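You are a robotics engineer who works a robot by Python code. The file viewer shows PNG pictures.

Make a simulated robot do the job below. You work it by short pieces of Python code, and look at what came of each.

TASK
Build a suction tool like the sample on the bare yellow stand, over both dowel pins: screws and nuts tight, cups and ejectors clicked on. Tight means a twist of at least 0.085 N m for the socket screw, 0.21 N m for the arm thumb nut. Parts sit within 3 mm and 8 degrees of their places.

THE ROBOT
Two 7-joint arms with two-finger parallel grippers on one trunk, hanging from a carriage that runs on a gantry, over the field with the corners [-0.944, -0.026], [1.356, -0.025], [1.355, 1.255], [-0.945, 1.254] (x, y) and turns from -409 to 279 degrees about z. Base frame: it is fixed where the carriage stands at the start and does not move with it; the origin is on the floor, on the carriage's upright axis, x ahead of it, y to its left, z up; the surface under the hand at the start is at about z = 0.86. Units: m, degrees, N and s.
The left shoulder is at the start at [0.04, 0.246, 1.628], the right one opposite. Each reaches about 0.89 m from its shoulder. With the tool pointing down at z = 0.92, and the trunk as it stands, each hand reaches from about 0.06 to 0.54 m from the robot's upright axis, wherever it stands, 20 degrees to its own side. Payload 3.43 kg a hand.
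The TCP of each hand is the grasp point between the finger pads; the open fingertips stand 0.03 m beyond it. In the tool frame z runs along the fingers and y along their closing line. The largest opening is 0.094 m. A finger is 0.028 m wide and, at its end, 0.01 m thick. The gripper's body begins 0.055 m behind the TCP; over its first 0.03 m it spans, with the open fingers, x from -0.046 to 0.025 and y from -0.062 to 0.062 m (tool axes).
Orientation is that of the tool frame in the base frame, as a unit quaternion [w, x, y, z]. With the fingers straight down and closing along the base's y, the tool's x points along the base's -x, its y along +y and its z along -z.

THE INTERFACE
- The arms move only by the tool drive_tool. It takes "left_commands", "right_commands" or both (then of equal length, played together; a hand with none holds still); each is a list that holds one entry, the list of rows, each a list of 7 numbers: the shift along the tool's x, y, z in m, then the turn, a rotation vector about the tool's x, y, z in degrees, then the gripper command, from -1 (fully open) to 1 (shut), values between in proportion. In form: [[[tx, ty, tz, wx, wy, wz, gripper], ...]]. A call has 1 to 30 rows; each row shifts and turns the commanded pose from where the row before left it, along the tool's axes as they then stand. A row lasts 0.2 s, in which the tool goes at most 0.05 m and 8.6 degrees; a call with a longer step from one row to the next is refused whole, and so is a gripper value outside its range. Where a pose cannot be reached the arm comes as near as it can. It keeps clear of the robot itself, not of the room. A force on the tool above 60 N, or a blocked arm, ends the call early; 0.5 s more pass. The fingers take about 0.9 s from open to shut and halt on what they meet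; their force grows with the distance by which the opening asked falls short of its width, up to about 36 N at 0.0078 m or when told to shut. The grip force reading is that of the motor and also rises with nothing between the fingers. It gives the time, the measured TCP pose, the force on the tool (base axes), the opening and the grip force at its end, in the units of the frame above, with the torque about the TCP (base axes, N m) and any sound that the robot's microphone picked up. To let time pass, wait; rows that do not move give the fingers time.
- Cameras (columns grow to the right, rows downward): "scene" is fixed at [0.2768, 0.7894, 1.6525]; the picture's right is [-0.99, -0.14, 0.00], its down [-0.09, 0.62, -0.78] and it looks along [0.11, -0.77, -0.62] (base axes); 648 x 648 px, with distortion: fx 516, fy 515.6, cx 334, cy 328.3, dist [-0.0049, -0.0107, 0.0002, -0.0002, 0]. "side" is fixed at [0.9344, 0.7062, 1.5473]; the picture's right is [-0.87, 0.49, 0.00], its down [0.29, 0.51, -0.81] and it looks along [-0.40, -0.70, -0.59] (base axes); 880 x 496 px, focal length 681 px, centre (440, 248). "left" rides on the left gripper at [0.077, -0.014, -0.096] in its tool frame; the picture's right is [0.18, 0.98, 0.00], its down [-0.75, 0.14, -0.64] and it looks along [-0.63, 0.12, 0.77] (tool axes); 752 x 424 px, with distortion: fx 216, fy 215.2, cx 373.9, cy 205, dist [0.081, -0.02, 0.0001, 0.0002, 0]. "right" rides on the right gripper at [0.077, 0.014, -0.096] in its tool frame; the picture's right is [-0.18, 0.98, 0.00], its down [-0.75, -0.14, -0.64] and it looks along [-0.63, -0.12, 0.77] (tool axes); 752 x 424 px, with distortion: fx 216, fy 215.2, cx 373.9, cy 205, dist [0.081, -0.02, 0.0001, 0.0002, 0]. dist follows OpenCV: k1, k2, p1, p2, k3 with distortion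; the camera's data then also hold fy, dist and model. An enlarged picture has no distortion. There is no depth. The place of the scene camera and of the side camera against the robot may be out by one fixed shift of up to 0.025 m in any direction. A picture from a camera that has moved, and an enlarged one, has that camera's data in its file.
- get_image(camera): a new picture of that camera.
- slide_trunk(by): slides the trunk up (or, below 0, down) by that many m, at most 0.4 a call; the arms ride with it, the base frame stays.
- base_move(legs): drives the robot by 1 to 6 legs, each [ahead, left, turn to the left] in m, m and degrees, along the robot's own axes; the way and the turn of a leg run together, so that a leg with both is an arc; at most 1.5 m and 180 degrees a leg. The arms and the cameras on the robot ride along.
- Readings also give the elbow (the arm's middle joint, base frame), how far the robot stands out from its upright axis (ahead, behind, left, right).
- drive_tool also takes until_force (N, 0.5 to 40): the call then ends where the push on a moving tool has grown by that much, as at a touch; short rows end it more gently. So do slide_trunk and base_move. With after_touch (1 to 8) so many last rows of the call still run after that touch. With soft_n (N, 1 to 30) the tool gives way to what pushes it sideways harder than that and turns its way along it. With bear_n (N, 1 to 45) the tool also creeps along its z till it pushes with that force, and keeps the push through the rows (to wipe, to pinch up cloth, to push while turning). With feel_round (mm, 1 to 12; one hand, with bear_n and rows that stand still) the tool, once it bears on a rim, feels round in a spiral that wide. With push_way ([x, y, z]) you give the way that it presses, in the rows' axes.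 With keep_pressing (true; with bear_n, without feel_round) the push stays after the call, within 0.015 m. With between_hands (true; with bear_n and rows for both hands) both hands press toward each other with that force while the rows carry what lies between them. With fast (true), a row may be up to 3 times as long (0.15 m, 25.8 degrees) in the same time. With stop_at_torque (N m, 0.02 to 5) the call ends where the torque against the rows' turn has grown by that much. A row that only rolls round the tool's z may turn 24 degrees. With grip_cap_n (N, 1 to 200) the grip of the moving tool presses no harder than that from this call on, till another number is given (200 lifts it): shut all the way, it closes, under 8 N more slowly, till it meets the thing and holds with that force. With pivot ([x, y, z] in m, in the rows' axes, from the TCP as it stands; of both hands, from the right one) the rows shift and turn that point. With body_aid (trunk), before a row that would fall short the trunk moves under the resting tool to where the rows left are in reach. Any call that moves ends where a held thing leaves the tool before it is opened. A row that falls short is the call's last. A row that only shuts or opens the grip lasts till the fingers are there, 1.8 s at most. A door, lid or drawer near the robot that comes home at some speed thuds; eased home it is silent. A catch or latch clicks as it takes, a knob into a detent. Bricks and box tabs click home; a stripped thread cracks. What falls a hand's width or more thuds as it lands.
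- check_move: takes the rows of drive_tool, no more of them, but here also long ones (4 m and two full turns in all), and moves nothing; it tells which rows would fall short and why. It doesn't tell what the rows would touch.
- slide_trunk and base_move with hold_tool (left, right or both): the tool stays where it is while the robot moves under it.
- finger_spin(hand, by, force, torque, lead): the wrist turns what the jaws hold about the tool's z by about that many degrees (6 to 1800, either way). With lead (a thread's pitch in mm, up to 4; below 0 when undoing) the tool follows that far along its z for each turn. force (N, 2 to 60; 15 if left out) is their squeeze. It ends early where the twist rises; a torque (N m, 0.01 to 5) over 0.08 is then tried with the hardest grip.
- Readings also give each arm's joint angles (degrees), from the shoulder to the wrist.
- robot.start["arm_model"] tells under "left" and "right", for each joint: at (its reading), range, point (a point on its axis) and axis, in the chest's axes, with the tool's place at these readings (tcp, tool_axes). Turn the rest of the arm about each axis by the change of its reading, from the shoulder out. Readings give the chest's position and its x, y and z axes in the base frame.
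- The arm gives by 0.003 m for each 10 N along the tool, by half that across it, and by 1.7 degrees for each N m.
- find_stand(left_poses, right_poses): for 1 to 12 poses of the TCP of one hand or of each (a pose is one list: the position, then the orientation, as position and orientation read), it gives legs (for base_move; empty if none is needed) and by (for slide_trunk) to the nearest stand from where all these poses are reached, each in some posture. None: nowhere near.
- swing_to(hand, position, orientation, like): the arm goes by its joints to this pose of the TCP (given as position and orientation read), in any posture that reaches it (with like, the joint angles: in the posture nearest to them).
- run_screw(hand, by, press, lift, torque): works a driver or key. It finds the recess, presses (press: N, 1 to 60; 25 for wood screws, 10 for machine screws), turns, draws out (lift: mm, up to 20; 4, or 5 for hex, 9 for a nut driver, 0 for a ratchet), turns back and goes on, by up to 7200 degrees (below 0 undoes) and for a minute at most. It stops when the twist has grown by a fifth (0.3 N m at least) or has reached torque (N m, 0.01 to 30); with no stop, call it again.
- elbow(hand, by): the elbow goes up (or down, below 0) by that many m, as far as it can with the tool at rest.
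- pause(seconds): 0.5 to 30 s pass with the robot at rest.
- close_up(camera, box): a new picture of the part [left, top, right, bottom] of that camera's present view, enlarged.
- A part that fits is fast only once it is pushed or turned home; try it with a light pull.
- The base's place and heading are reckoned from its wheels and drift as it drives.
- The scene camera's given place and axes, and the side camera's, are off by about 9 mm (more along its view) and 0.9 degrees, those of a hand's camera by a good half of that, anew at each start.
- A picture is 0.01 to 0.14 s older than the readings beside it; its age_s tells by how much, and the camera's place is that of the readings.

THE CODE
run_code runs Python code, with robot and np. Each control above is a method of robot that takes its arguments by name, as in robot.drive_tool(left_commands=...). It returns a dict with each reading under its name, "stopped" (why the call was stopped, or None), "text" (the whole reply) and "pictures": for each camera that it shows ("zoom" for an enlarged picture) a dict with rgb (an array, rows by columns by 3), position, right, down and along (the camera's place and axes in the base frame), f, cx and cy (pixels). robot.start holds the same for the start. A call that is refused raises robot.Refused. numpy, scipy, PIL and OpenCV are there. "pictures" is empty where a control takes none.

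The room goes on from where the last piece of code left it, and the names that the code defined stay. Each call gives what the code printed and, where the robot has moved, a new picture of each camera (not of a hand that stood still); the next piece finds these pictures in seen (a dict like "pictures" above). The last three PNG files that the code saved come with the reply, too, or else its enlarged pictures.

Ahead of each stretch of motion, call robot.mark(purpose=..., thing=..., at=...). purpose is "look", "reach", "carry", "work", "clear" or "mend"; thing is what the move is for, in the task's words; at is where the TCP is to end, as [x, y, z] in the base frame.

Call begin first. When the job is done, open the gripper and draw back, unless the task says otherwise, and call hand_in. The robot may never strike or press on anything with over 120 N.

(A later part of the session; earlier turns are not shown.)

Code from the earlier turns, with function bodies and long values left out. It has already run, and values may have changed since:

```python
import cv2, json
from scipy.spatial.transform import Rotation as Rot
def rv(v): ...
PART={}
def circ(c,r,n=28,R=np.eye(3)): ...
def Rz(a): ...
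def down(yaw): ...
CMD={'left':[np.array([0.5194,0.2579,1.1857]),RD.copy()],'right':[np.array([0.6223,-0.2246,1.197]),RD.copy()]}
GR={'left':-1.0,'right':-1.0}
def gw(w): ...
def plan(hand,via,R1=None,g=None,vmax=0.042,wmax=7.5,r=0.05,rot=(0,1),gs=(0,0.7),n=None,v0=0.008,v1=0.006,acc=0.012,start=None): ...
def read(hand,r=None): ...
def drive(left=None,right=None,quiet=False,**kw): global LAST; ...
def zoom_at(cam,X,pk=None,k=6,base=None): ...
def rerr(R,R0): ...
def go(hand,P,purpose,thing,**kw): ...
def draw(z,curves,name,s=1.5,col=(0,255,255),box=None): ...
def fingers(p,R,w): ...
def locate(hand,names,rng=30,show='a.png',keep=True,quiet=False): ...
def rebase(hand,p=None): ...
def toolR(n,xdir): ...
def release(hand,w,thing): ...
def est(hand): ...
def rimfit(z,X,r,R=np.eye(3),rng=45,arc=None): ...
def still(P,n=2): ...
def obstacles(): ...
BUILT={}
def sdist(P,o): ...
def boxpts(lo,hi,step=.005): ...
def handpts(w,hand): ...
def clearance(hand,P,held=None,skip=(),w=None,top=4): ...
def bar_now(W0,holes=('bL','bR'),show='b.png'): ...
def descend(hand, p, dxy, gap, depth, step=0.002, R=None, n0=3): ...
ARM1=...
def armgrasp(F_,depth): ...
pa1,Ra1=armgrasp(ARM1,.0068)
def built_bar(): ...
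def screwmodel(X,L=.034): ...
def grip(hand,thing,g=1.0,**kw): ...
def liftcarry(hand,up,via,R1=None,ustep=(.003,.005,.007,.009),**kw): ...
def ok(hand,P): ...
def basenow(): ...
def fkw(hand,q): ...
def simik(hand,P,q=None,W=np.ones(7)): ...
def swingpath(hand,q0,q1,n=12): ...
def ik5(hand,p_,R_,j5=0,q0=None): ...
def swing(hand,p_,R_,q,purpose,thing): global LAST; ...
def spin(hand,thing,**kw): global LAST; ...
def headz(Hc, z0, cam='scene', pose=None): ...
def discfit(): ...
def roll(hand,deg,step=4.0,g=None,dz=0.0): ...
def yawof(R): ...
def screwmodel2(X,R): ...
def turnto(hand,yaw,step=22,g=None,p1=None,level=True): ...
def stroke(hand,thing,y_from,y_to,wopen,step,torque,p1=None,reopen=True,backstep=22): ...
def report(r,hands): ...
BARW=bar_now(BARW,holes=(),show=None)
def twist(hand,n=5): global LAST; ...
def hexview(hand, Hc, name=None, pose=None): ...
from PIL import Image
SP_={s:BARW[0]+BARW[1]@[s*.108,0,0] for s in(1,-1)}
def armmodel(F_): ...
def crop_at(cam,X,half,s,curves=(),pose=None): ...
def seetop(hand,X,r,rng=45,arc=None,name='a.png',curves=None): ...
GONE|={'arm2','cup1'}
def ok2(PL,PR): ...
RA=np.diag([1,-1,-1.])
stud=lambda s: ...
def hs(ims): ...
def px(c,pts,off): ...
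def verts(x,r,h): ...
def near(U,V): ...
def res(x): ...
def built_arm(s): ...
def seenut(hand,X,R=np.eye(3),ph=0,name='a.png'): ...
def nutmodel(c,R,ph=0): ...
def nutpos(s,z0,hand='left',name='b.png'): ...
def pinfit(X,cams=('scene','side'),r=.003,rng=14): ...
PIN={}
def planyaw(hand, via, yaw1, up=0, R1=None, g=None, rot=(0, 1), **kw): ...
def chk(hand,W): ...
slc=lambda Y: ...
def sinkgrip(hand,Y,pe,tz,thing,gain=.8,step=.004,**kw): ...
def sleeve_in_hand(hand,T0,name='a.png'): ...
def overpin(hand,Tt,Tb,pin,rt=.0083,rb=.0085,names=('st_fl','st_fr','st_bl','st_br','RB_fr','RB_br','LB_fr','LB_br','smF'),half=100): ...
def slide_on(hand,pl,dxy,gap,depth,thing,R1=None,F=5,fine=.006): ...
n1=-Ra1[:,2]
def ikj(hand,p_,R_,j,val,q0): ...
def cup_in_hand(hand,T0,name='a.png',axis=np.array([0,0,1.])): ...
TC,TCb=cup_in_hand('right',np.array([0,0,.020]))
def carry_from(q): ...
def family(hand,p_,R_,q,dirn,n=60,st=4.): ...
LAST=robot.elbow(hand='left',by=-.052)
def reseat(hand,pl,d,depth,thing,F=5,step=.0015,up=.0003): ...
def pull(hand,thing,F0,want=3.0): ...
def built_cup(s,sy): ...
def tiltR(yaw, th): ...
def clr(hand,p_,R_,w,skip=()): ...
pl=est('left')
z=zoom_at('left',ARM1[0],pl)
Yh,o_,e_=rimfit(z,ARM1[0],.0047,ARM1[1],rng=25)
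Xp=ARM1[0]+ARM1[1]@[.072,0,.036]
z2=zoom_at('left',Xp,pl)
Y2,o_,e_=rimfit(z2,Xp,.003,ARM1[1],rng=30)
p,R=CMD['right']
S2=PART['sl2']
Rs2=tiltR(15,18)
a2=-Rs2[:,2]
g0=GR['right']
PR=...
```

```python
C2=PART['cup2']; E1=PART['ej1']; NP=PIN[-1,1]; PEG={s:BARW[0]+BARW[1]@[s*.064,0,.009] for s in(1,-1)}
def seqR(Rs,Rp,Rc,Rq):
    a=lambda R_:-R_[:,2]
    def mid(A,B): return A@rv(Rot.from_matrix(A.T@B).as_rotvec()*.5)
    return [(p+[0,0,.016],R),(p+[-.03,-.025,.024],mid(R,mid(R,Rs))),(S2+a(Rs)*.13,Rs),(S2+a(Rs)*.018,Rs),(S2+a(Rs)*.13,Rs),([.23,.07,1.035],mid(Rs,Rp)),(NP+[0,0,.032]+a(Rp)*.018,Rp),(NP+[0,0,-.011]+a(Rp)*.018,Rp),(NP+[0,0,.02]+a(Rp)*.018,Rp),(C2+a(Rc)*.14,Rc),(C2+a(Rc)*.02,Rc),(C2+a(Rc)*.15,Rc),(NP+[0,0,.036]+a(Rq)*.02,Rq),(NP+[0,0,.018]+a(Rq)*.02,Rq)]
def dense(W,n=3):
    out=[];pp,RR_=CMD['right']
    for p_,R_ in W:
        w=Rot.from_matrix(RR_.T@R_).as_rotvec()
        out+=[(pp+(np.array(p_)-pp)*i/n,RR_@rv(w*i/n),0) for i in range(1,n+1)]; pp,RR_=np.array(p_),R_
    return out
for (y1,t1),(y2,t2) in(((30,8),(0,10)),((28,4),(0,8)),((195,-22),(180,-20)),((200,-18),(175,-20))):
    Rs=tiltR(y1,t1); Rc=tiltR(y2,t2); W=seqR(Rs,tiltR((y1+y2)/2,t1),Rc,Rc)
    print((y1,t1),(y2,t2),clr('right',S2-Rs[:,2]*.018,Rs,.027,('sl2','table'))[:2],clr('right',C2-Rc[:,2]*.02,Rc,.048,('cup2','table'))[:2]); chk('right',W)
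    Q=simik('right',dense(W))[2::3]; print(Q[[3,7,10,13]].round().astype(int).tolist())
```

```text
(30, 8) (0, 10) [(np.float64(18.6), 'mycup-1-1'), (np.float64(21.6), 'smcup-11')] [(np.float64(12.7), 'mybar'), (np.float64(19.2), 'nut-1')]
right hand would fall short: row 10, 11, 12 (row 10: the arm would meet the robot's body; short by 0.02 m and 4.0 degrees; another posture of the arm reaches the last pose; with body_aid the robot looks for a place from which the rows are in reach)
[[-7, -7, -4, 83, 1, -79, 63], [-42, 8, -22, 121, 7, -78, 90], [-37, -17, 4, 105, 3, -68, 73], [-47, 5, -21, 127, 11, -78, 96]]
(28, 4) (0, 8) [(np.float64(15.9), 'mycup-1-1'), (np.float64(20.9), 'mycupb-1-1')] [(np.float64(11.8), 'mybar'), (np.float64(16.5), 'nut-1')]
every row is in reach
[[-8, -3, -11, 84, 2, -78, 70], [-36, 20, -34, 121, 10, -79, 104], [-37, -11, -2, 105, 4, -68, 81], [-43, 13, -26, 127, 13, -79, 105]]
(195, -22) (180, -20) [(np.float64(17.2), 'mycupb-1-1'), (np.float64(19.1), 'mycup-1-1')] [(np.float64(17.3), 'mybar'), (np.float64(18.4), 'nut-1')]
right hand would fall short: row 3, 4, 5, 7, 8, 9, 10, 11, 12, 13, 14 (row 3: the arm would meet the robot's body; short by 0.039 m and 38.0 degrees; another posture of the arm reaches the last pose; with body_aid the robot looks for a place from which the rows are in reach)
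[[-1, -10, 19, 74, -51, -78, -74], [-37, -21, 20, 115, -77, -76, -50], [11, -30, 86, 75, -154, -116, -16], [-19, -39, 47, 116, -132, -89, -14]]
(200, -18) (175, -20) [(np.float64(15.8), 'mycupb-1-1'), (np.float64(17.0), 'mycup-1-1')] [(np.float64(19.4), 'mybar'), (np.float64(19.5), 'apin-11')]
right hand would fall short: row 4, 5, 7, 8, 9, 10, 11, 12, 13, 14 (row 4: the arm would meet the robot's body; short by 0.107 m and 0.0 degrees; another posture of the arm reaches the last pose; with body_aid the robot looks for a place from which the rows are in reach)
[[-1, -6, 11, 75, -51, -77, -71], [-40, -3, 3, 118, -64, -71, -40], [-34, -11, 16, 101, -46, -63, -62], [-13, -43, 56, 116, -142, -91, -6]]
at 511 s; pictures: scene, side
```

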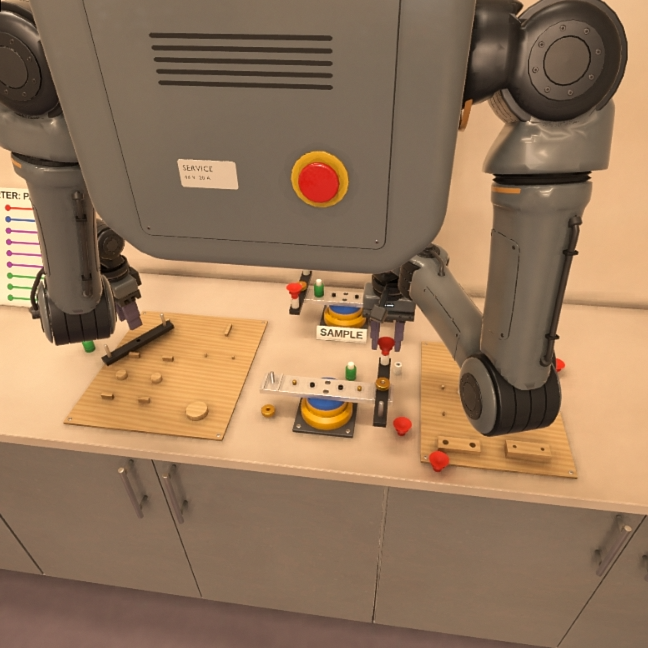

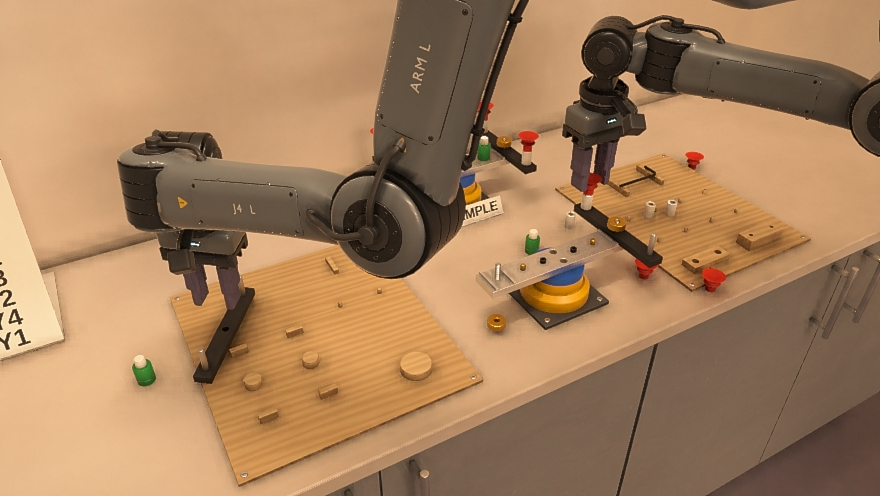

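```python
release('right',.048,'suction cup 1')
Rs2=tiltR(28,4); a2=-Rs2[:,2]; rebase('right'); p,R=CMD['right']
PR=liftcarry('right',.016,[p+[-.02,-.035,.024],S2+a2*.135,S2+a2*.036],Rs2,g=gw(.027),rot=(0,.6),gs=(.3,.8),r=.02,ustep=(.006,.01))
CMD['left']=[pl[0].copy(),pl[1].copy()]; tL=pa1+(Yh-ARM1[0])
PL=plan('left',[tL+n1*.014],Ra1,vmax=.012)
c=clearance('right',PR,top=6)
if ok2(PL,PR) and c>.004:
    robot.mark(purpose='reach',thing='white sleeve (right hand), second black arm (left hand)',at=[round(float(x),4) for x in S2+a2*.018])
    drive(left=PL,right=still(PR,1))
    Y,pe=seetop('right',S2,.0083,rng=35,curves=slc)
    pl=est('left'); z=zoom_at('left',Yh,pl); Yh,o_,e_=rimfit(z,Yh,.0047,ARM1[1],rng=25); print('hole in tool frame',(pl[1].T@(Yh-pl[0])*1000).round(2),o_,e_,rerr(pl[1],Ra1))
    draw(z,armmodel((Yh,ARM1[1]))+fingers(*pl,.034),'b.png',s=1.3)
```

```text
right pos [0.298  0.0114 1.0182] err [0.1 0.  0. ] [-0.07  0.08  0.24] F [-0.54, -0.1, 0.15] T [0.01, 0.02, -0.02] w 0.0483 ff 0.1 q [-18, 5, -20, 113, -20, -94, 40]
t 512.4 chest [-0.5  0.   2.6] []
14 rows; clearance mm: [('mycup-1-1', np.float64(5.1), 0), ('sl2', np.float64(7.8), 13), ('mycupb-1-1', np.float64(10.2), 0), ('apin-1-1', np.float64(21.8), 0), ('smcup-11', np.float64(22.5), 13), ('sl-1-1', np.float64(25.7), 0)]
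14 every row is in reach
left pos [ 0.8717 -0.0599  0.9198] err [-0.2 -1.7  0.6] [-0.16 -0.23 -0.16] F [-0.7, -0.9, -0.5] T [0.01, 0.0, -0.02] w 0.0337 ff 0.0 q [-4, 17, 24, 75, -50, -66, -11]
right pos [ 0.2673 -0.0546  0.9196] err [ 1.2  1.1 -1.1] [-0.02 -0.14  0.09] F [-0.2, 0.2, 0.0] T [-0.01, 0.0, 0.02] w 0.0271 ff 0.0 q [-9, -3, -11, 87, 4, -80, 68]
t 515.6 chest [-0.5  0.   2.6] []
top vs model [0.04 0.05 0.  ] vs tcp [  2.     0.77 -34.25] 0.83 0.94 | est-cmd [ 0.26  0.46 -1.67] [ 0.01 -0.03  0.05]
hole in tool frame [ 1.32 -0.46 37.53] 1.0 1.13202151061822 [-0.12 -0.38  0.01]
at 516 s; pictures: scene, right, left, side, a.png, b.png
```

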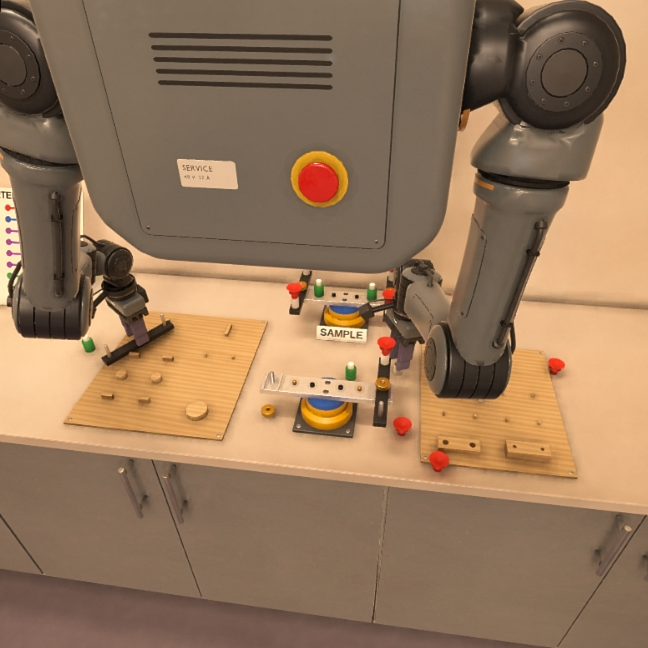

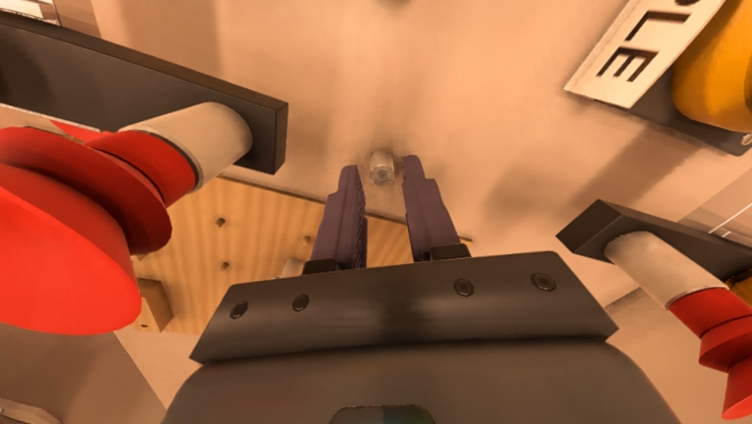

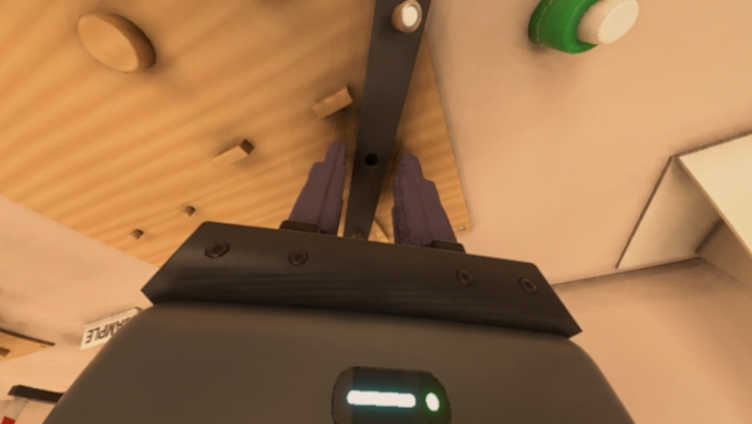

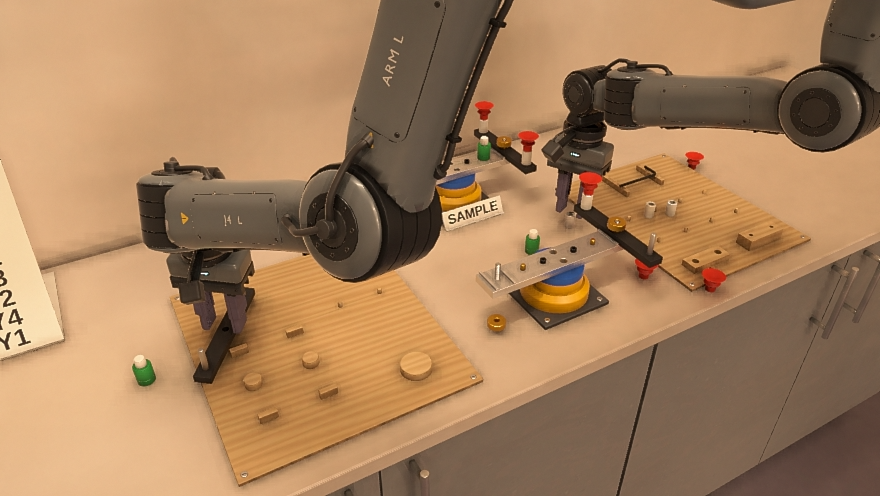

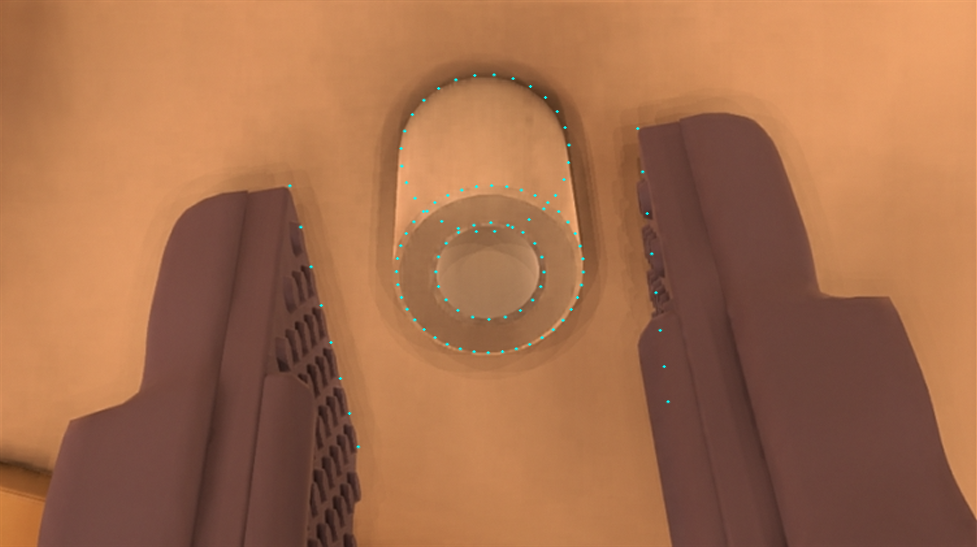

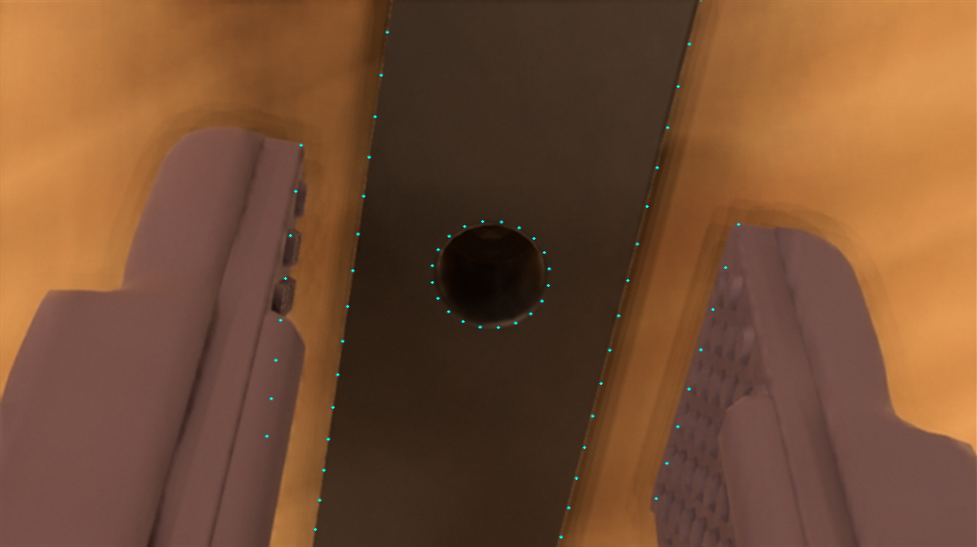

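```python
def sinkrows(hand,pe,tgt,R_,gain=.8,n=5):
    rebase(hand,pe[0]); p,R0=CMD[hand]; ax=R_[:,2]; d=tgt-p; al=d@ax; lat=(d-al*ax)*gain; w=Rot.from_matrix(R_@pe[1].T).as_rotvec(); g=GR[hand]
    return [(p+ax*al*i/n+lat*min(1,i/2),rv(w*min(1,i/2))@R0,g) for i in range(1,n+1)]
PL=sinkrows('left',pl,Yh+n1*.0238,Ra1); PR=sinkrows('right',pe,Y+a2*.018,Rs2)
robot.mark(purpose='reach',thing='white sleeve (right hand), second black arm (left hand)',at=[round(float(x),4) for x in PR[-1][0]])
r=drive(left=still(PL,1),right=still(PR,1),until_force=4)
if not r['stopped']:
    pl=est('left'); z=zoom_at('left',Yh,pl); Yh,o_,e_=rimfit(z,Yh,.0047,ARM1[1],rng=25); th=pl[1].T@(Yh-pl[0]); print('hole in tool frame',(th*1000).round(2))
    Y,pe=seetop('right',S2,.0083,rng=35,curves=slc); ts=pe[1].T@(Y-pe[0]); print((ts*1000).round(2))
    if abs(th[1])<.002 and abs(ts[1])<.002 and th[2]>.0225:
        drive(left=[(*CMD['left'],1.0)],right=[(*CMD['right'],1.0)])
```

```text
left pos [ 0.8723 -0.0583  0.9038] err [ 0.5  1.5 -2.1] [ 0.27 -0.19 -0.01] F [-0.1, -0.8, -0.2] T [-0.03, -0.02, 0.05] w 0.0337 ff 0.0 q [-4, 18, 22, 72, -47, -64, -12]
right pos [ 0.2675 -0.0536  0.9058] err [0.2 1.4 3. ] [-0.01 -0.17  0.14] F [0.2, 0.1, -0.3] T [-0.04, 0.0, 0.0] w 0.0271 ff 0.1 q [-8, -3, -10, 84, 4, -78, 68]
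t 517.0 chest [-0.5  0.   2.6] []
hole in tool frame [-1.07  0.66 23.16]
top vs model [-1.    0.12  0.  ] vs tcp [  0.73   0.09 -21.43] 0.83 0.82 | est-cmd [-0.67  0.5   3.47] [ 0.03 -0.09  0.2 ]
[-0.84  0.26 21.42]
left pos [ 0.8723 -0.0585  0.904 ] err [ 0.5  1.3 -1.9] [ 0.27 -0.19 -0.01] F [-0.23, 0.22, 0.13] T [-0.01, 0.04, -0.06] w 0.0235 ff 35.9 q [-4, 18, 22, 72, -47, -64, -12]
right pos [ 0.266  -0.0548  0.9057] err [-1.3  0.2  2.9] [-0.01 -0.17  0.14] F [-0.22, 0.21, -0.08] T [0.03, -0.01, 0.03] w 0.0153 ff 36.3 q [-8, -3, -10, 84, 4, -78, 68]
t 518.2 chest [-0.5  0.   2.6] []
at 518 s; pictures: scene, right, left, side, a.png
```

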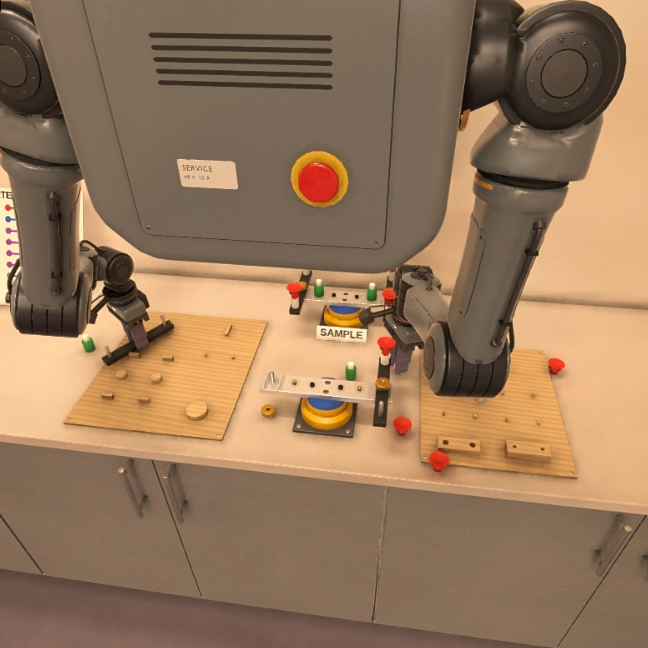

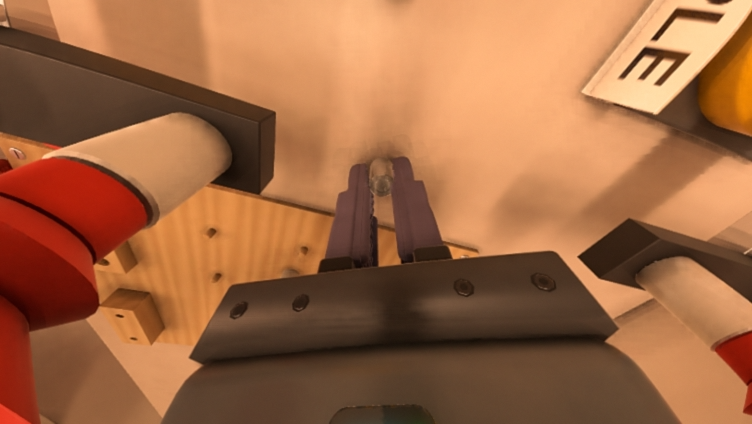

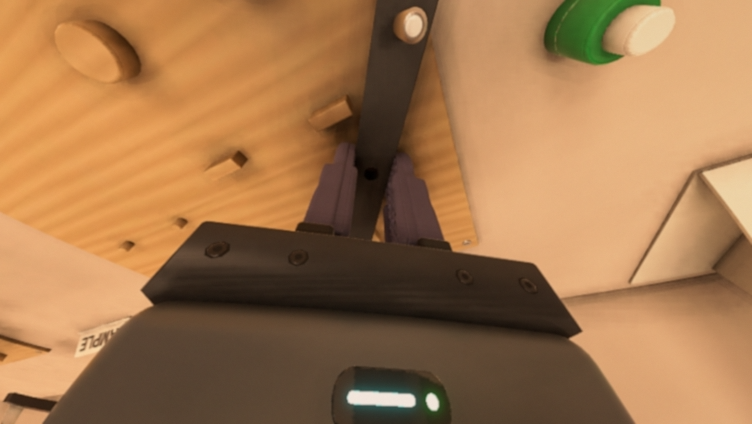

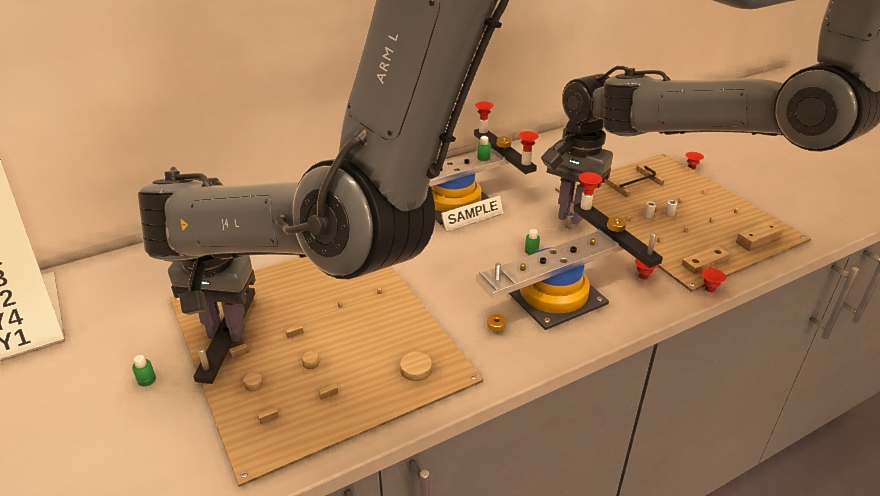

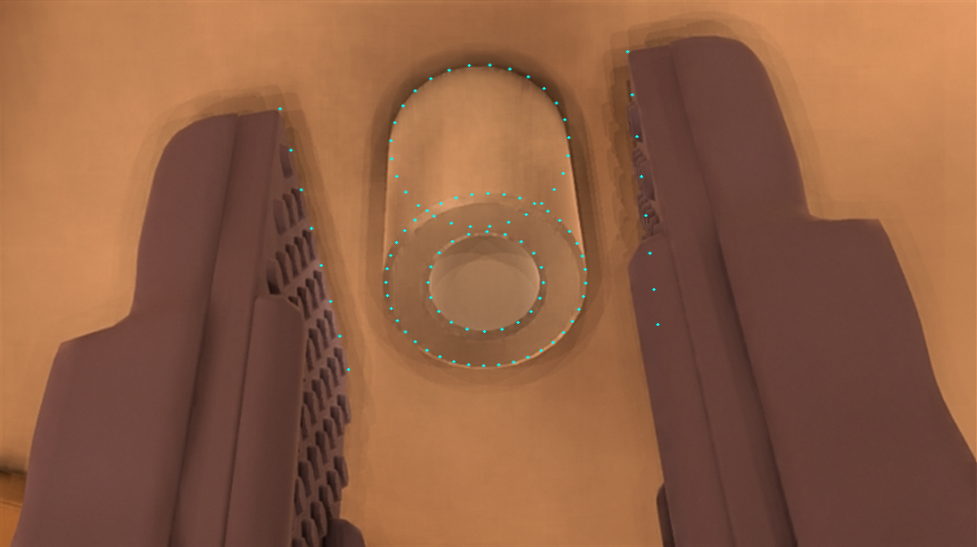

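```python
GONE|={'arm1','sl2'}
def sleeve_in_hand(hand,T0,axis=np.array([0,0,1.]),name='a.png'):
    I=(np.zeros(3),np.eye(3)); Rc=toolR(-axis,[1,0,0]); z=zoom_at(hand,T0,I); Y,o_,e_=rimfit(z,T0,.0047,Rc,rng=30)
    a=np.linspace(0,2*np.pi,48,endpoint=False); Yb,o2,e2=rimfit(z,Y+axis*.025,.0085,Rc,rng=10,arc=np.cos(a)>.25)
    print('top',(Y*1000).round(2),round(o_,2),round(e_,2),'bottom',(Yb*1000).round(2),round(o2,2),round(e2,2),'off axis',((Yb-Y-axis*.025)*1000).round(2))
    if name: draw(z,[circ(Y,.0047,28,Rc),circ(Y,.0083,28,Rc),circ(Yb,.0085,28,Rc)],name,s=1.3)
    return Y,Yb
pe=est('right'); pl=est('left')
TS1,TSb=sleeve_in_hand('right',pe[1].T@(Y-pe[0]),pe[1].T@[0,0,-1])
I=(np.zeros(3),np.eye(3)); z=zoom_at('left',th,I); TA,o_,e_=rimfit(z,th,.0047,rng=20); print('arm hole',(TA*1000).round(2))
heldA=np.vstack([boxpts((-.0875,-.012,0),(.0875,.012,.012),.008)]+[boxpts((s*.072-.004,-.004,-.035),(s*.072+.004,.004,0),.008) for s in(1,-1)])+TA
heldS=np.vstack([circ(TS1,.0085,8),circ(TSb,.0085,8)])
CMD['left']=[pl[0].copy(),pl[1].copy()]; CMD['right']=[pe[0].copy(),pe[1].copy()]
Rt=down(90); tL=SP_[1]+[0,0,.027+.008+.012]-Rt@TA
PL=liftcarry('left',.02,[pl[0]+[-.005,0,.10],tL+[.07,-.015,.024],tL+[0,0,.02],tL],Rt,rot=(.12,.8),vmax=.038,r=.03)
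Rp=Rz(-10)@pe[1]; tR=NP+[0,0,.008]-Rp@TSb; p=pe[0]
PR=liftcarry('right',.012,[p+a2*.14,np.array([.245,.04,1.065]),tR+[0,0,.022],tR],Rp,rot=(.3,.9),r=.03,vmax=.036)
clearance('left',PL,held=heldA,w=.024); clearance('right',PR,held=heldS,w=.017,top=5); print(simik('left',PL)[::4].round(),simik('right',PR)[::4].round()); ok2(PL,PR)
```

```text
top [ 0.25 -0.06 21.29] 0.98 0.95 bottom [-1.69 -0.13 46.21] 1.0 0.2 off axis [-0.16 -0.03 -0.01]
arm hole [-1.07  0.06 23.16]
19 rows; clearance mm: [('LB', np.float64(1.7), 0), ('table', np.float64(7.7), 0), ('stud1', np.float64(8.0), 18), ('mybar', np.float64(35.0), 18)]
15 rows; clearance mm: [('table', np.float64(1.4), 0), ('apin-11', np.float64(9.5), 14), ('mycup-1-1', np.float64(20.1), 0), ('smcup-11', np.float64(23.1), 0), ('mycupb-1-1', np.float64(25.1), 1)]
[[ -4.  17.  22.  72. -48. -64. -12.]
 [ -3.  15.  28.  78. -56. -70.  -9.]
 [ -0. -10.  47. 100. -77. -95.   3.]
 [-19. -15.  25. 116. -74. -95.  36.]
 [-25.  -3.  -8. 117. -72. -96.  77.]] [[  -8.   -3.  -10.   85.    4.  -79.   68.]
 [ -10.   -2.  -11.   95.    4.  -87.   68.]
 [ -21.    2.  -14.  120.    6. -100.   73.]
 [ -36.   20.  -32.  132.    8.  -91.  101.]]
19 every row is in reach
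at 518 s; pictures: scene, side, a.png
```

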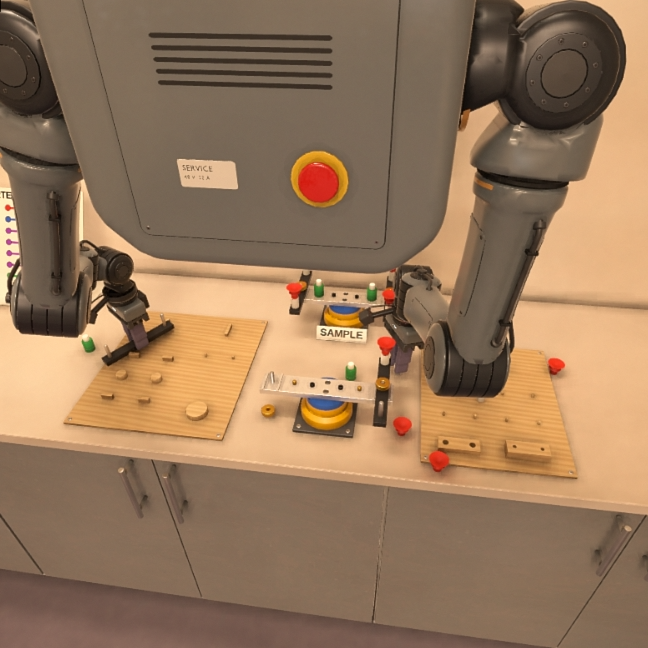

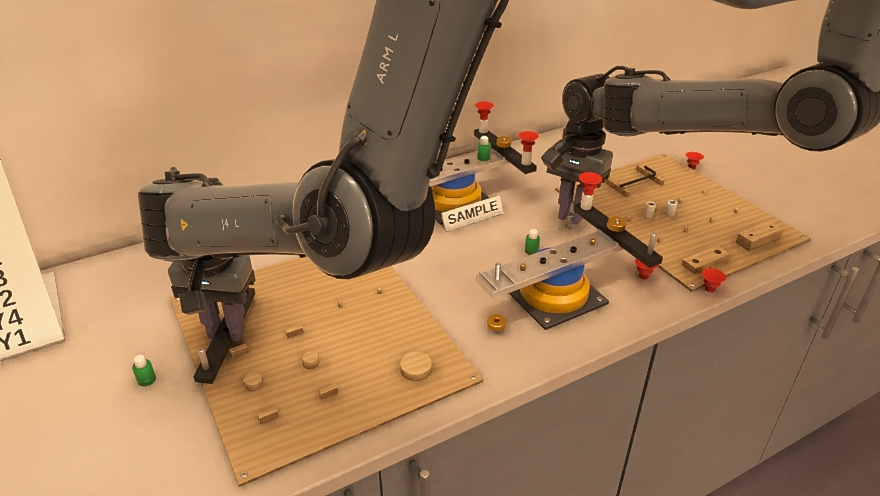

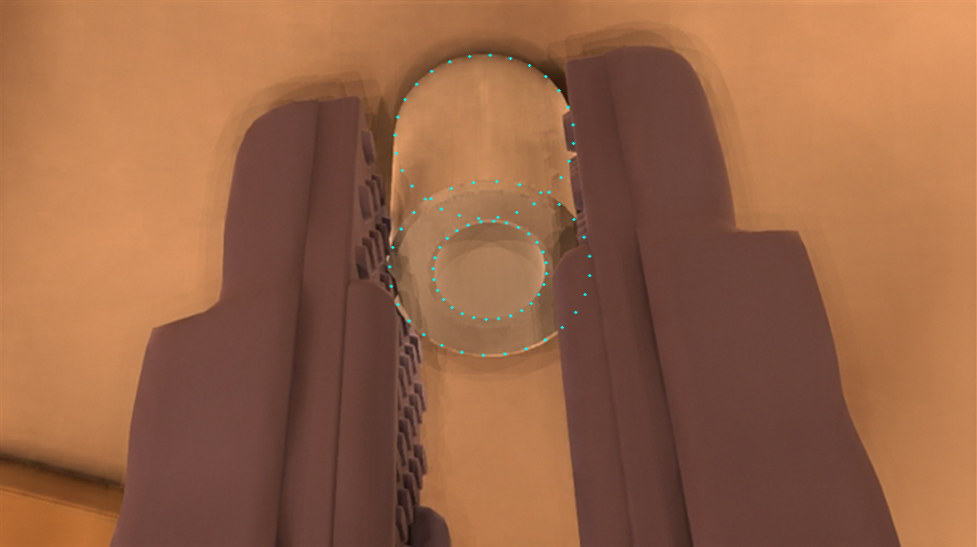

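```python
robot.mark(purpose='carry',thing='second black arm (left hand), white sleeve (right hand)',at=[round(float(x),4) for x in tL])
drive(left=still(PL,1),right=PR)
pl=locate('left',['st_fl','st_fr','st_bl','LB_fr','LB_br','LB_fl','RB_fr','RB_br'],show=None)
AW=(pl[0]+pl[1]@TA,pl[1]@RA); z=zoom_at('left',AW[0],pl); Yh,o_,e_=rimfit(z,AW[0],.0047,AW[1],rng=25); print('hole in tool frame',(pl[1].T@(Yh-pl[0])*1000).round(2))
AW=(Yh,AW[1]); print('hole vs stud',((Yh-SP_[1])*1000).round(2),'yaw',yawof(AW[1]))
Image.fromarray(hs([draw(zoom_at('side',AW[0]),armmodel(AW)+stud(1),None,s=1.3),draw(zoom_at('scene',AW[0]),armmodel(AW)+stud(1),None,s=1)])).save('a.png')
pr,B=overpin('right',TS1,TSb,NP,names=('st_fl','st_fr','st_bl','st_br','RB_fr','RB_br','RB_fl'))
```

```text
STOPPED: stopped in row 11 (left hand): the held thing left the tool; the commanded pose is now the measured one
left pos [ 0.7832 -0.0243  1.0167] err [ 269.9 -108.4   13.4] [ -2.61  -1.14 -23.17] F [0.5, -0.5, 0.1] T [0.02, 0.02, -0.05] w 0.0 ff 28.2 q [-13, -9, 29, 110, -19, -92, -34]
right pos [0.2525 0.0237 1.0612] err [ -42.3 -130.9   26.1] [-0.19  0.07  5.56] F [-0.3, -0.9, 0.2] T [-0.01, 0.03, -0.02] w 0.0153 ff 35.7 q [-24, 4, -15, 123, 5, -99, 76]
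t 521.6 chest [ 0.4 -1.8  2.5] []
L51 used {'st_bl': 0.1} 
  true [ 0.7838 -0.0251  1.0158] vs read [ 0.5 -0.8 -0.9] vs cmd [ 270.45 -109.21   12.55] [ -2.62  -1.31 -23.11]
hole in tool frame [-3.47  2.7  23.16]
hole vs stud [ 271.81 -113.53   59.8 ] yaw 66.8517380378953
R52 used {'RB_fr': 0.1, 'RB_fl': 0.2} 
  true [0.2555 0.0217 1.0581] vs read [ 3.  -2.  -3.1] vs cmd [ -39.29 -132.93   23.04] [-0.35 -0.07  5.54]
bottom vs pin [ -39.28 -133.06   31.04]
at 522 s; pictures: scene, right, left, side, a.png, b.png
```

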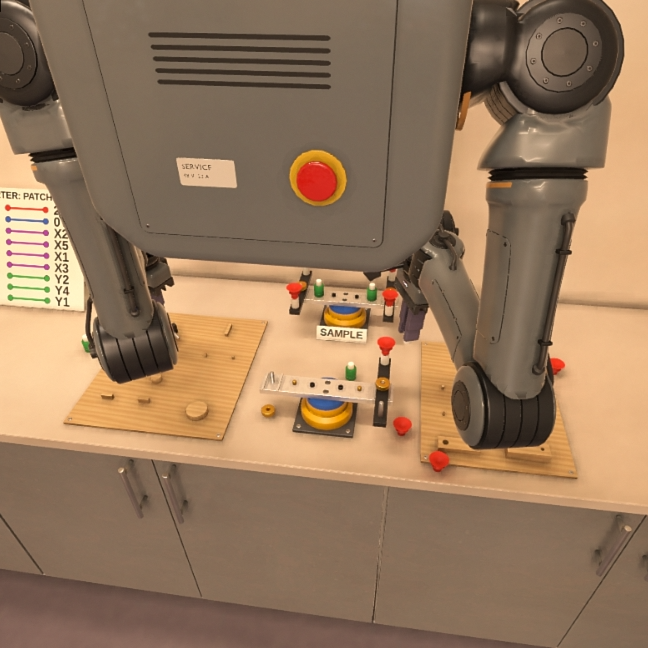

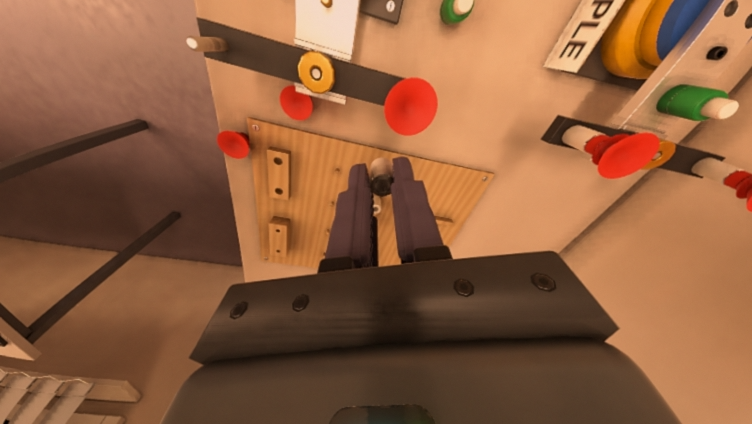

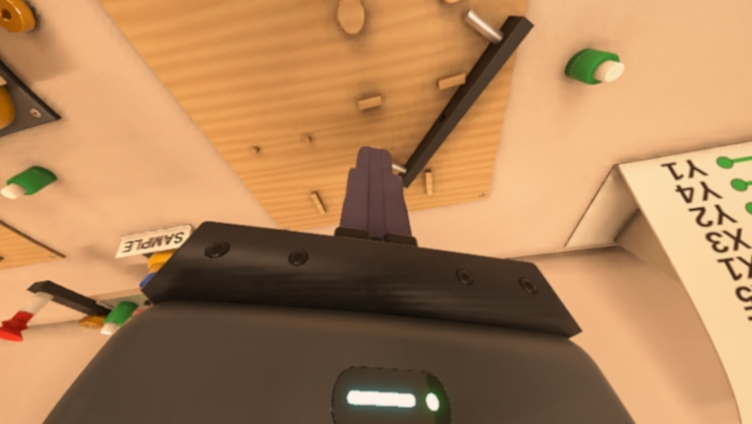

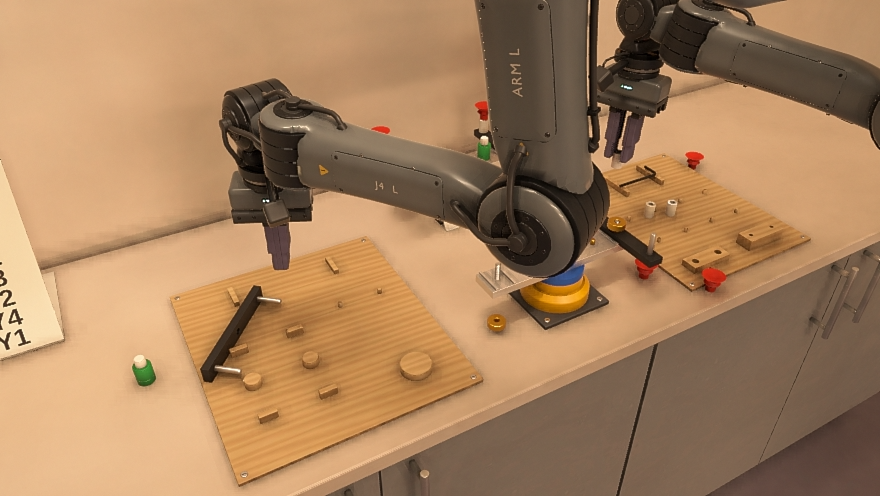

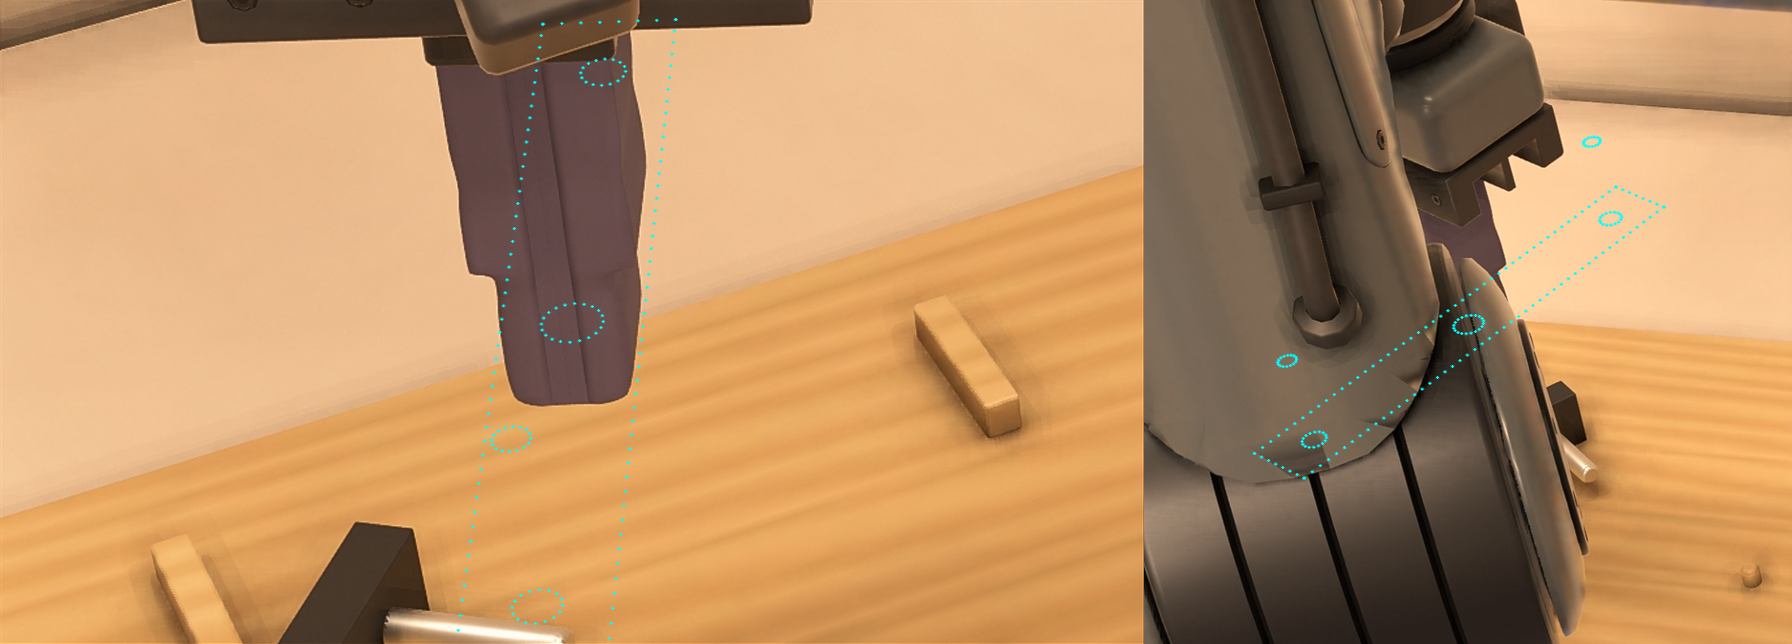

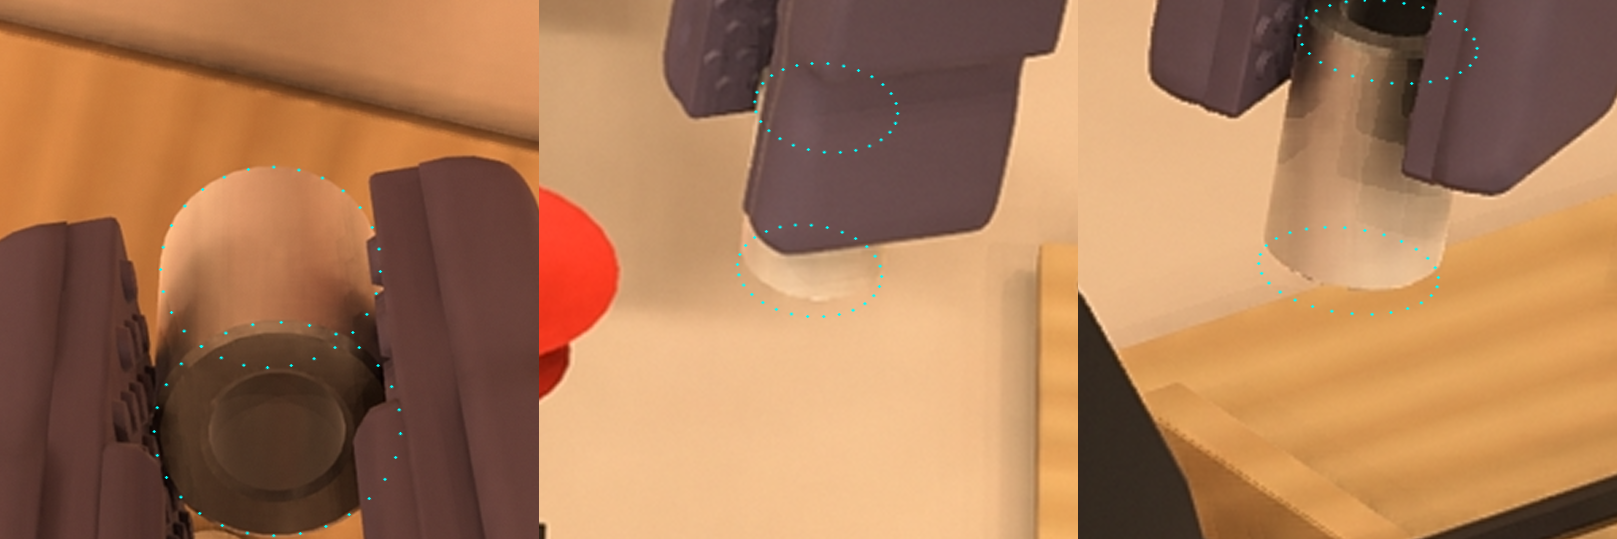

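```python
print(LAST['text'][-400:])
for h in('left','right'):
    e=est(h); CMD[h]=[e[0].copy(),e[1].copy()]
pl=est('left')
X=np.array([.87,-.055,.878])
def zoomk(cam,X,k,pose=None): return zoom_at(cam,X,pose,k=k)
ZA={'side':zoomk('side',X,4),'left':zoomk('left',X,2,pl)}
Image.fromarray(cv2.resize(ZA['side']['rgb'],None,fx=2,fy=2,interpolation=cv2.INTER_CUBIC)).save('a.png')
Image.fromarray(cv2.resize(ZA['left']['rgb'],None,fx=2,fy=2,interpolation=cv2.INTER_CUBIC)).save('b.png')
```

```text
rn about the tool's z of: [120.0, -120.0]
trunk travel left (down, up): [-0.698, 0.083]
robot x, y, heading: [0.413, 0.3009, -89.8]
stands out: [0.372, 0.138, 0.423, 0.32]
chest position: [0.4138, 0.3006, 1.5457]
chest axes: [[-0.001, -1.0, 0.0023], [1.0, -0.001, 0.0014], [-0.0014, 0.0023, 1.0]]
stopped in row 11 (left hand): the held thing left the tool; the commanded pose is now the measured one
at 522 s; pictures: a.png, b.png
```

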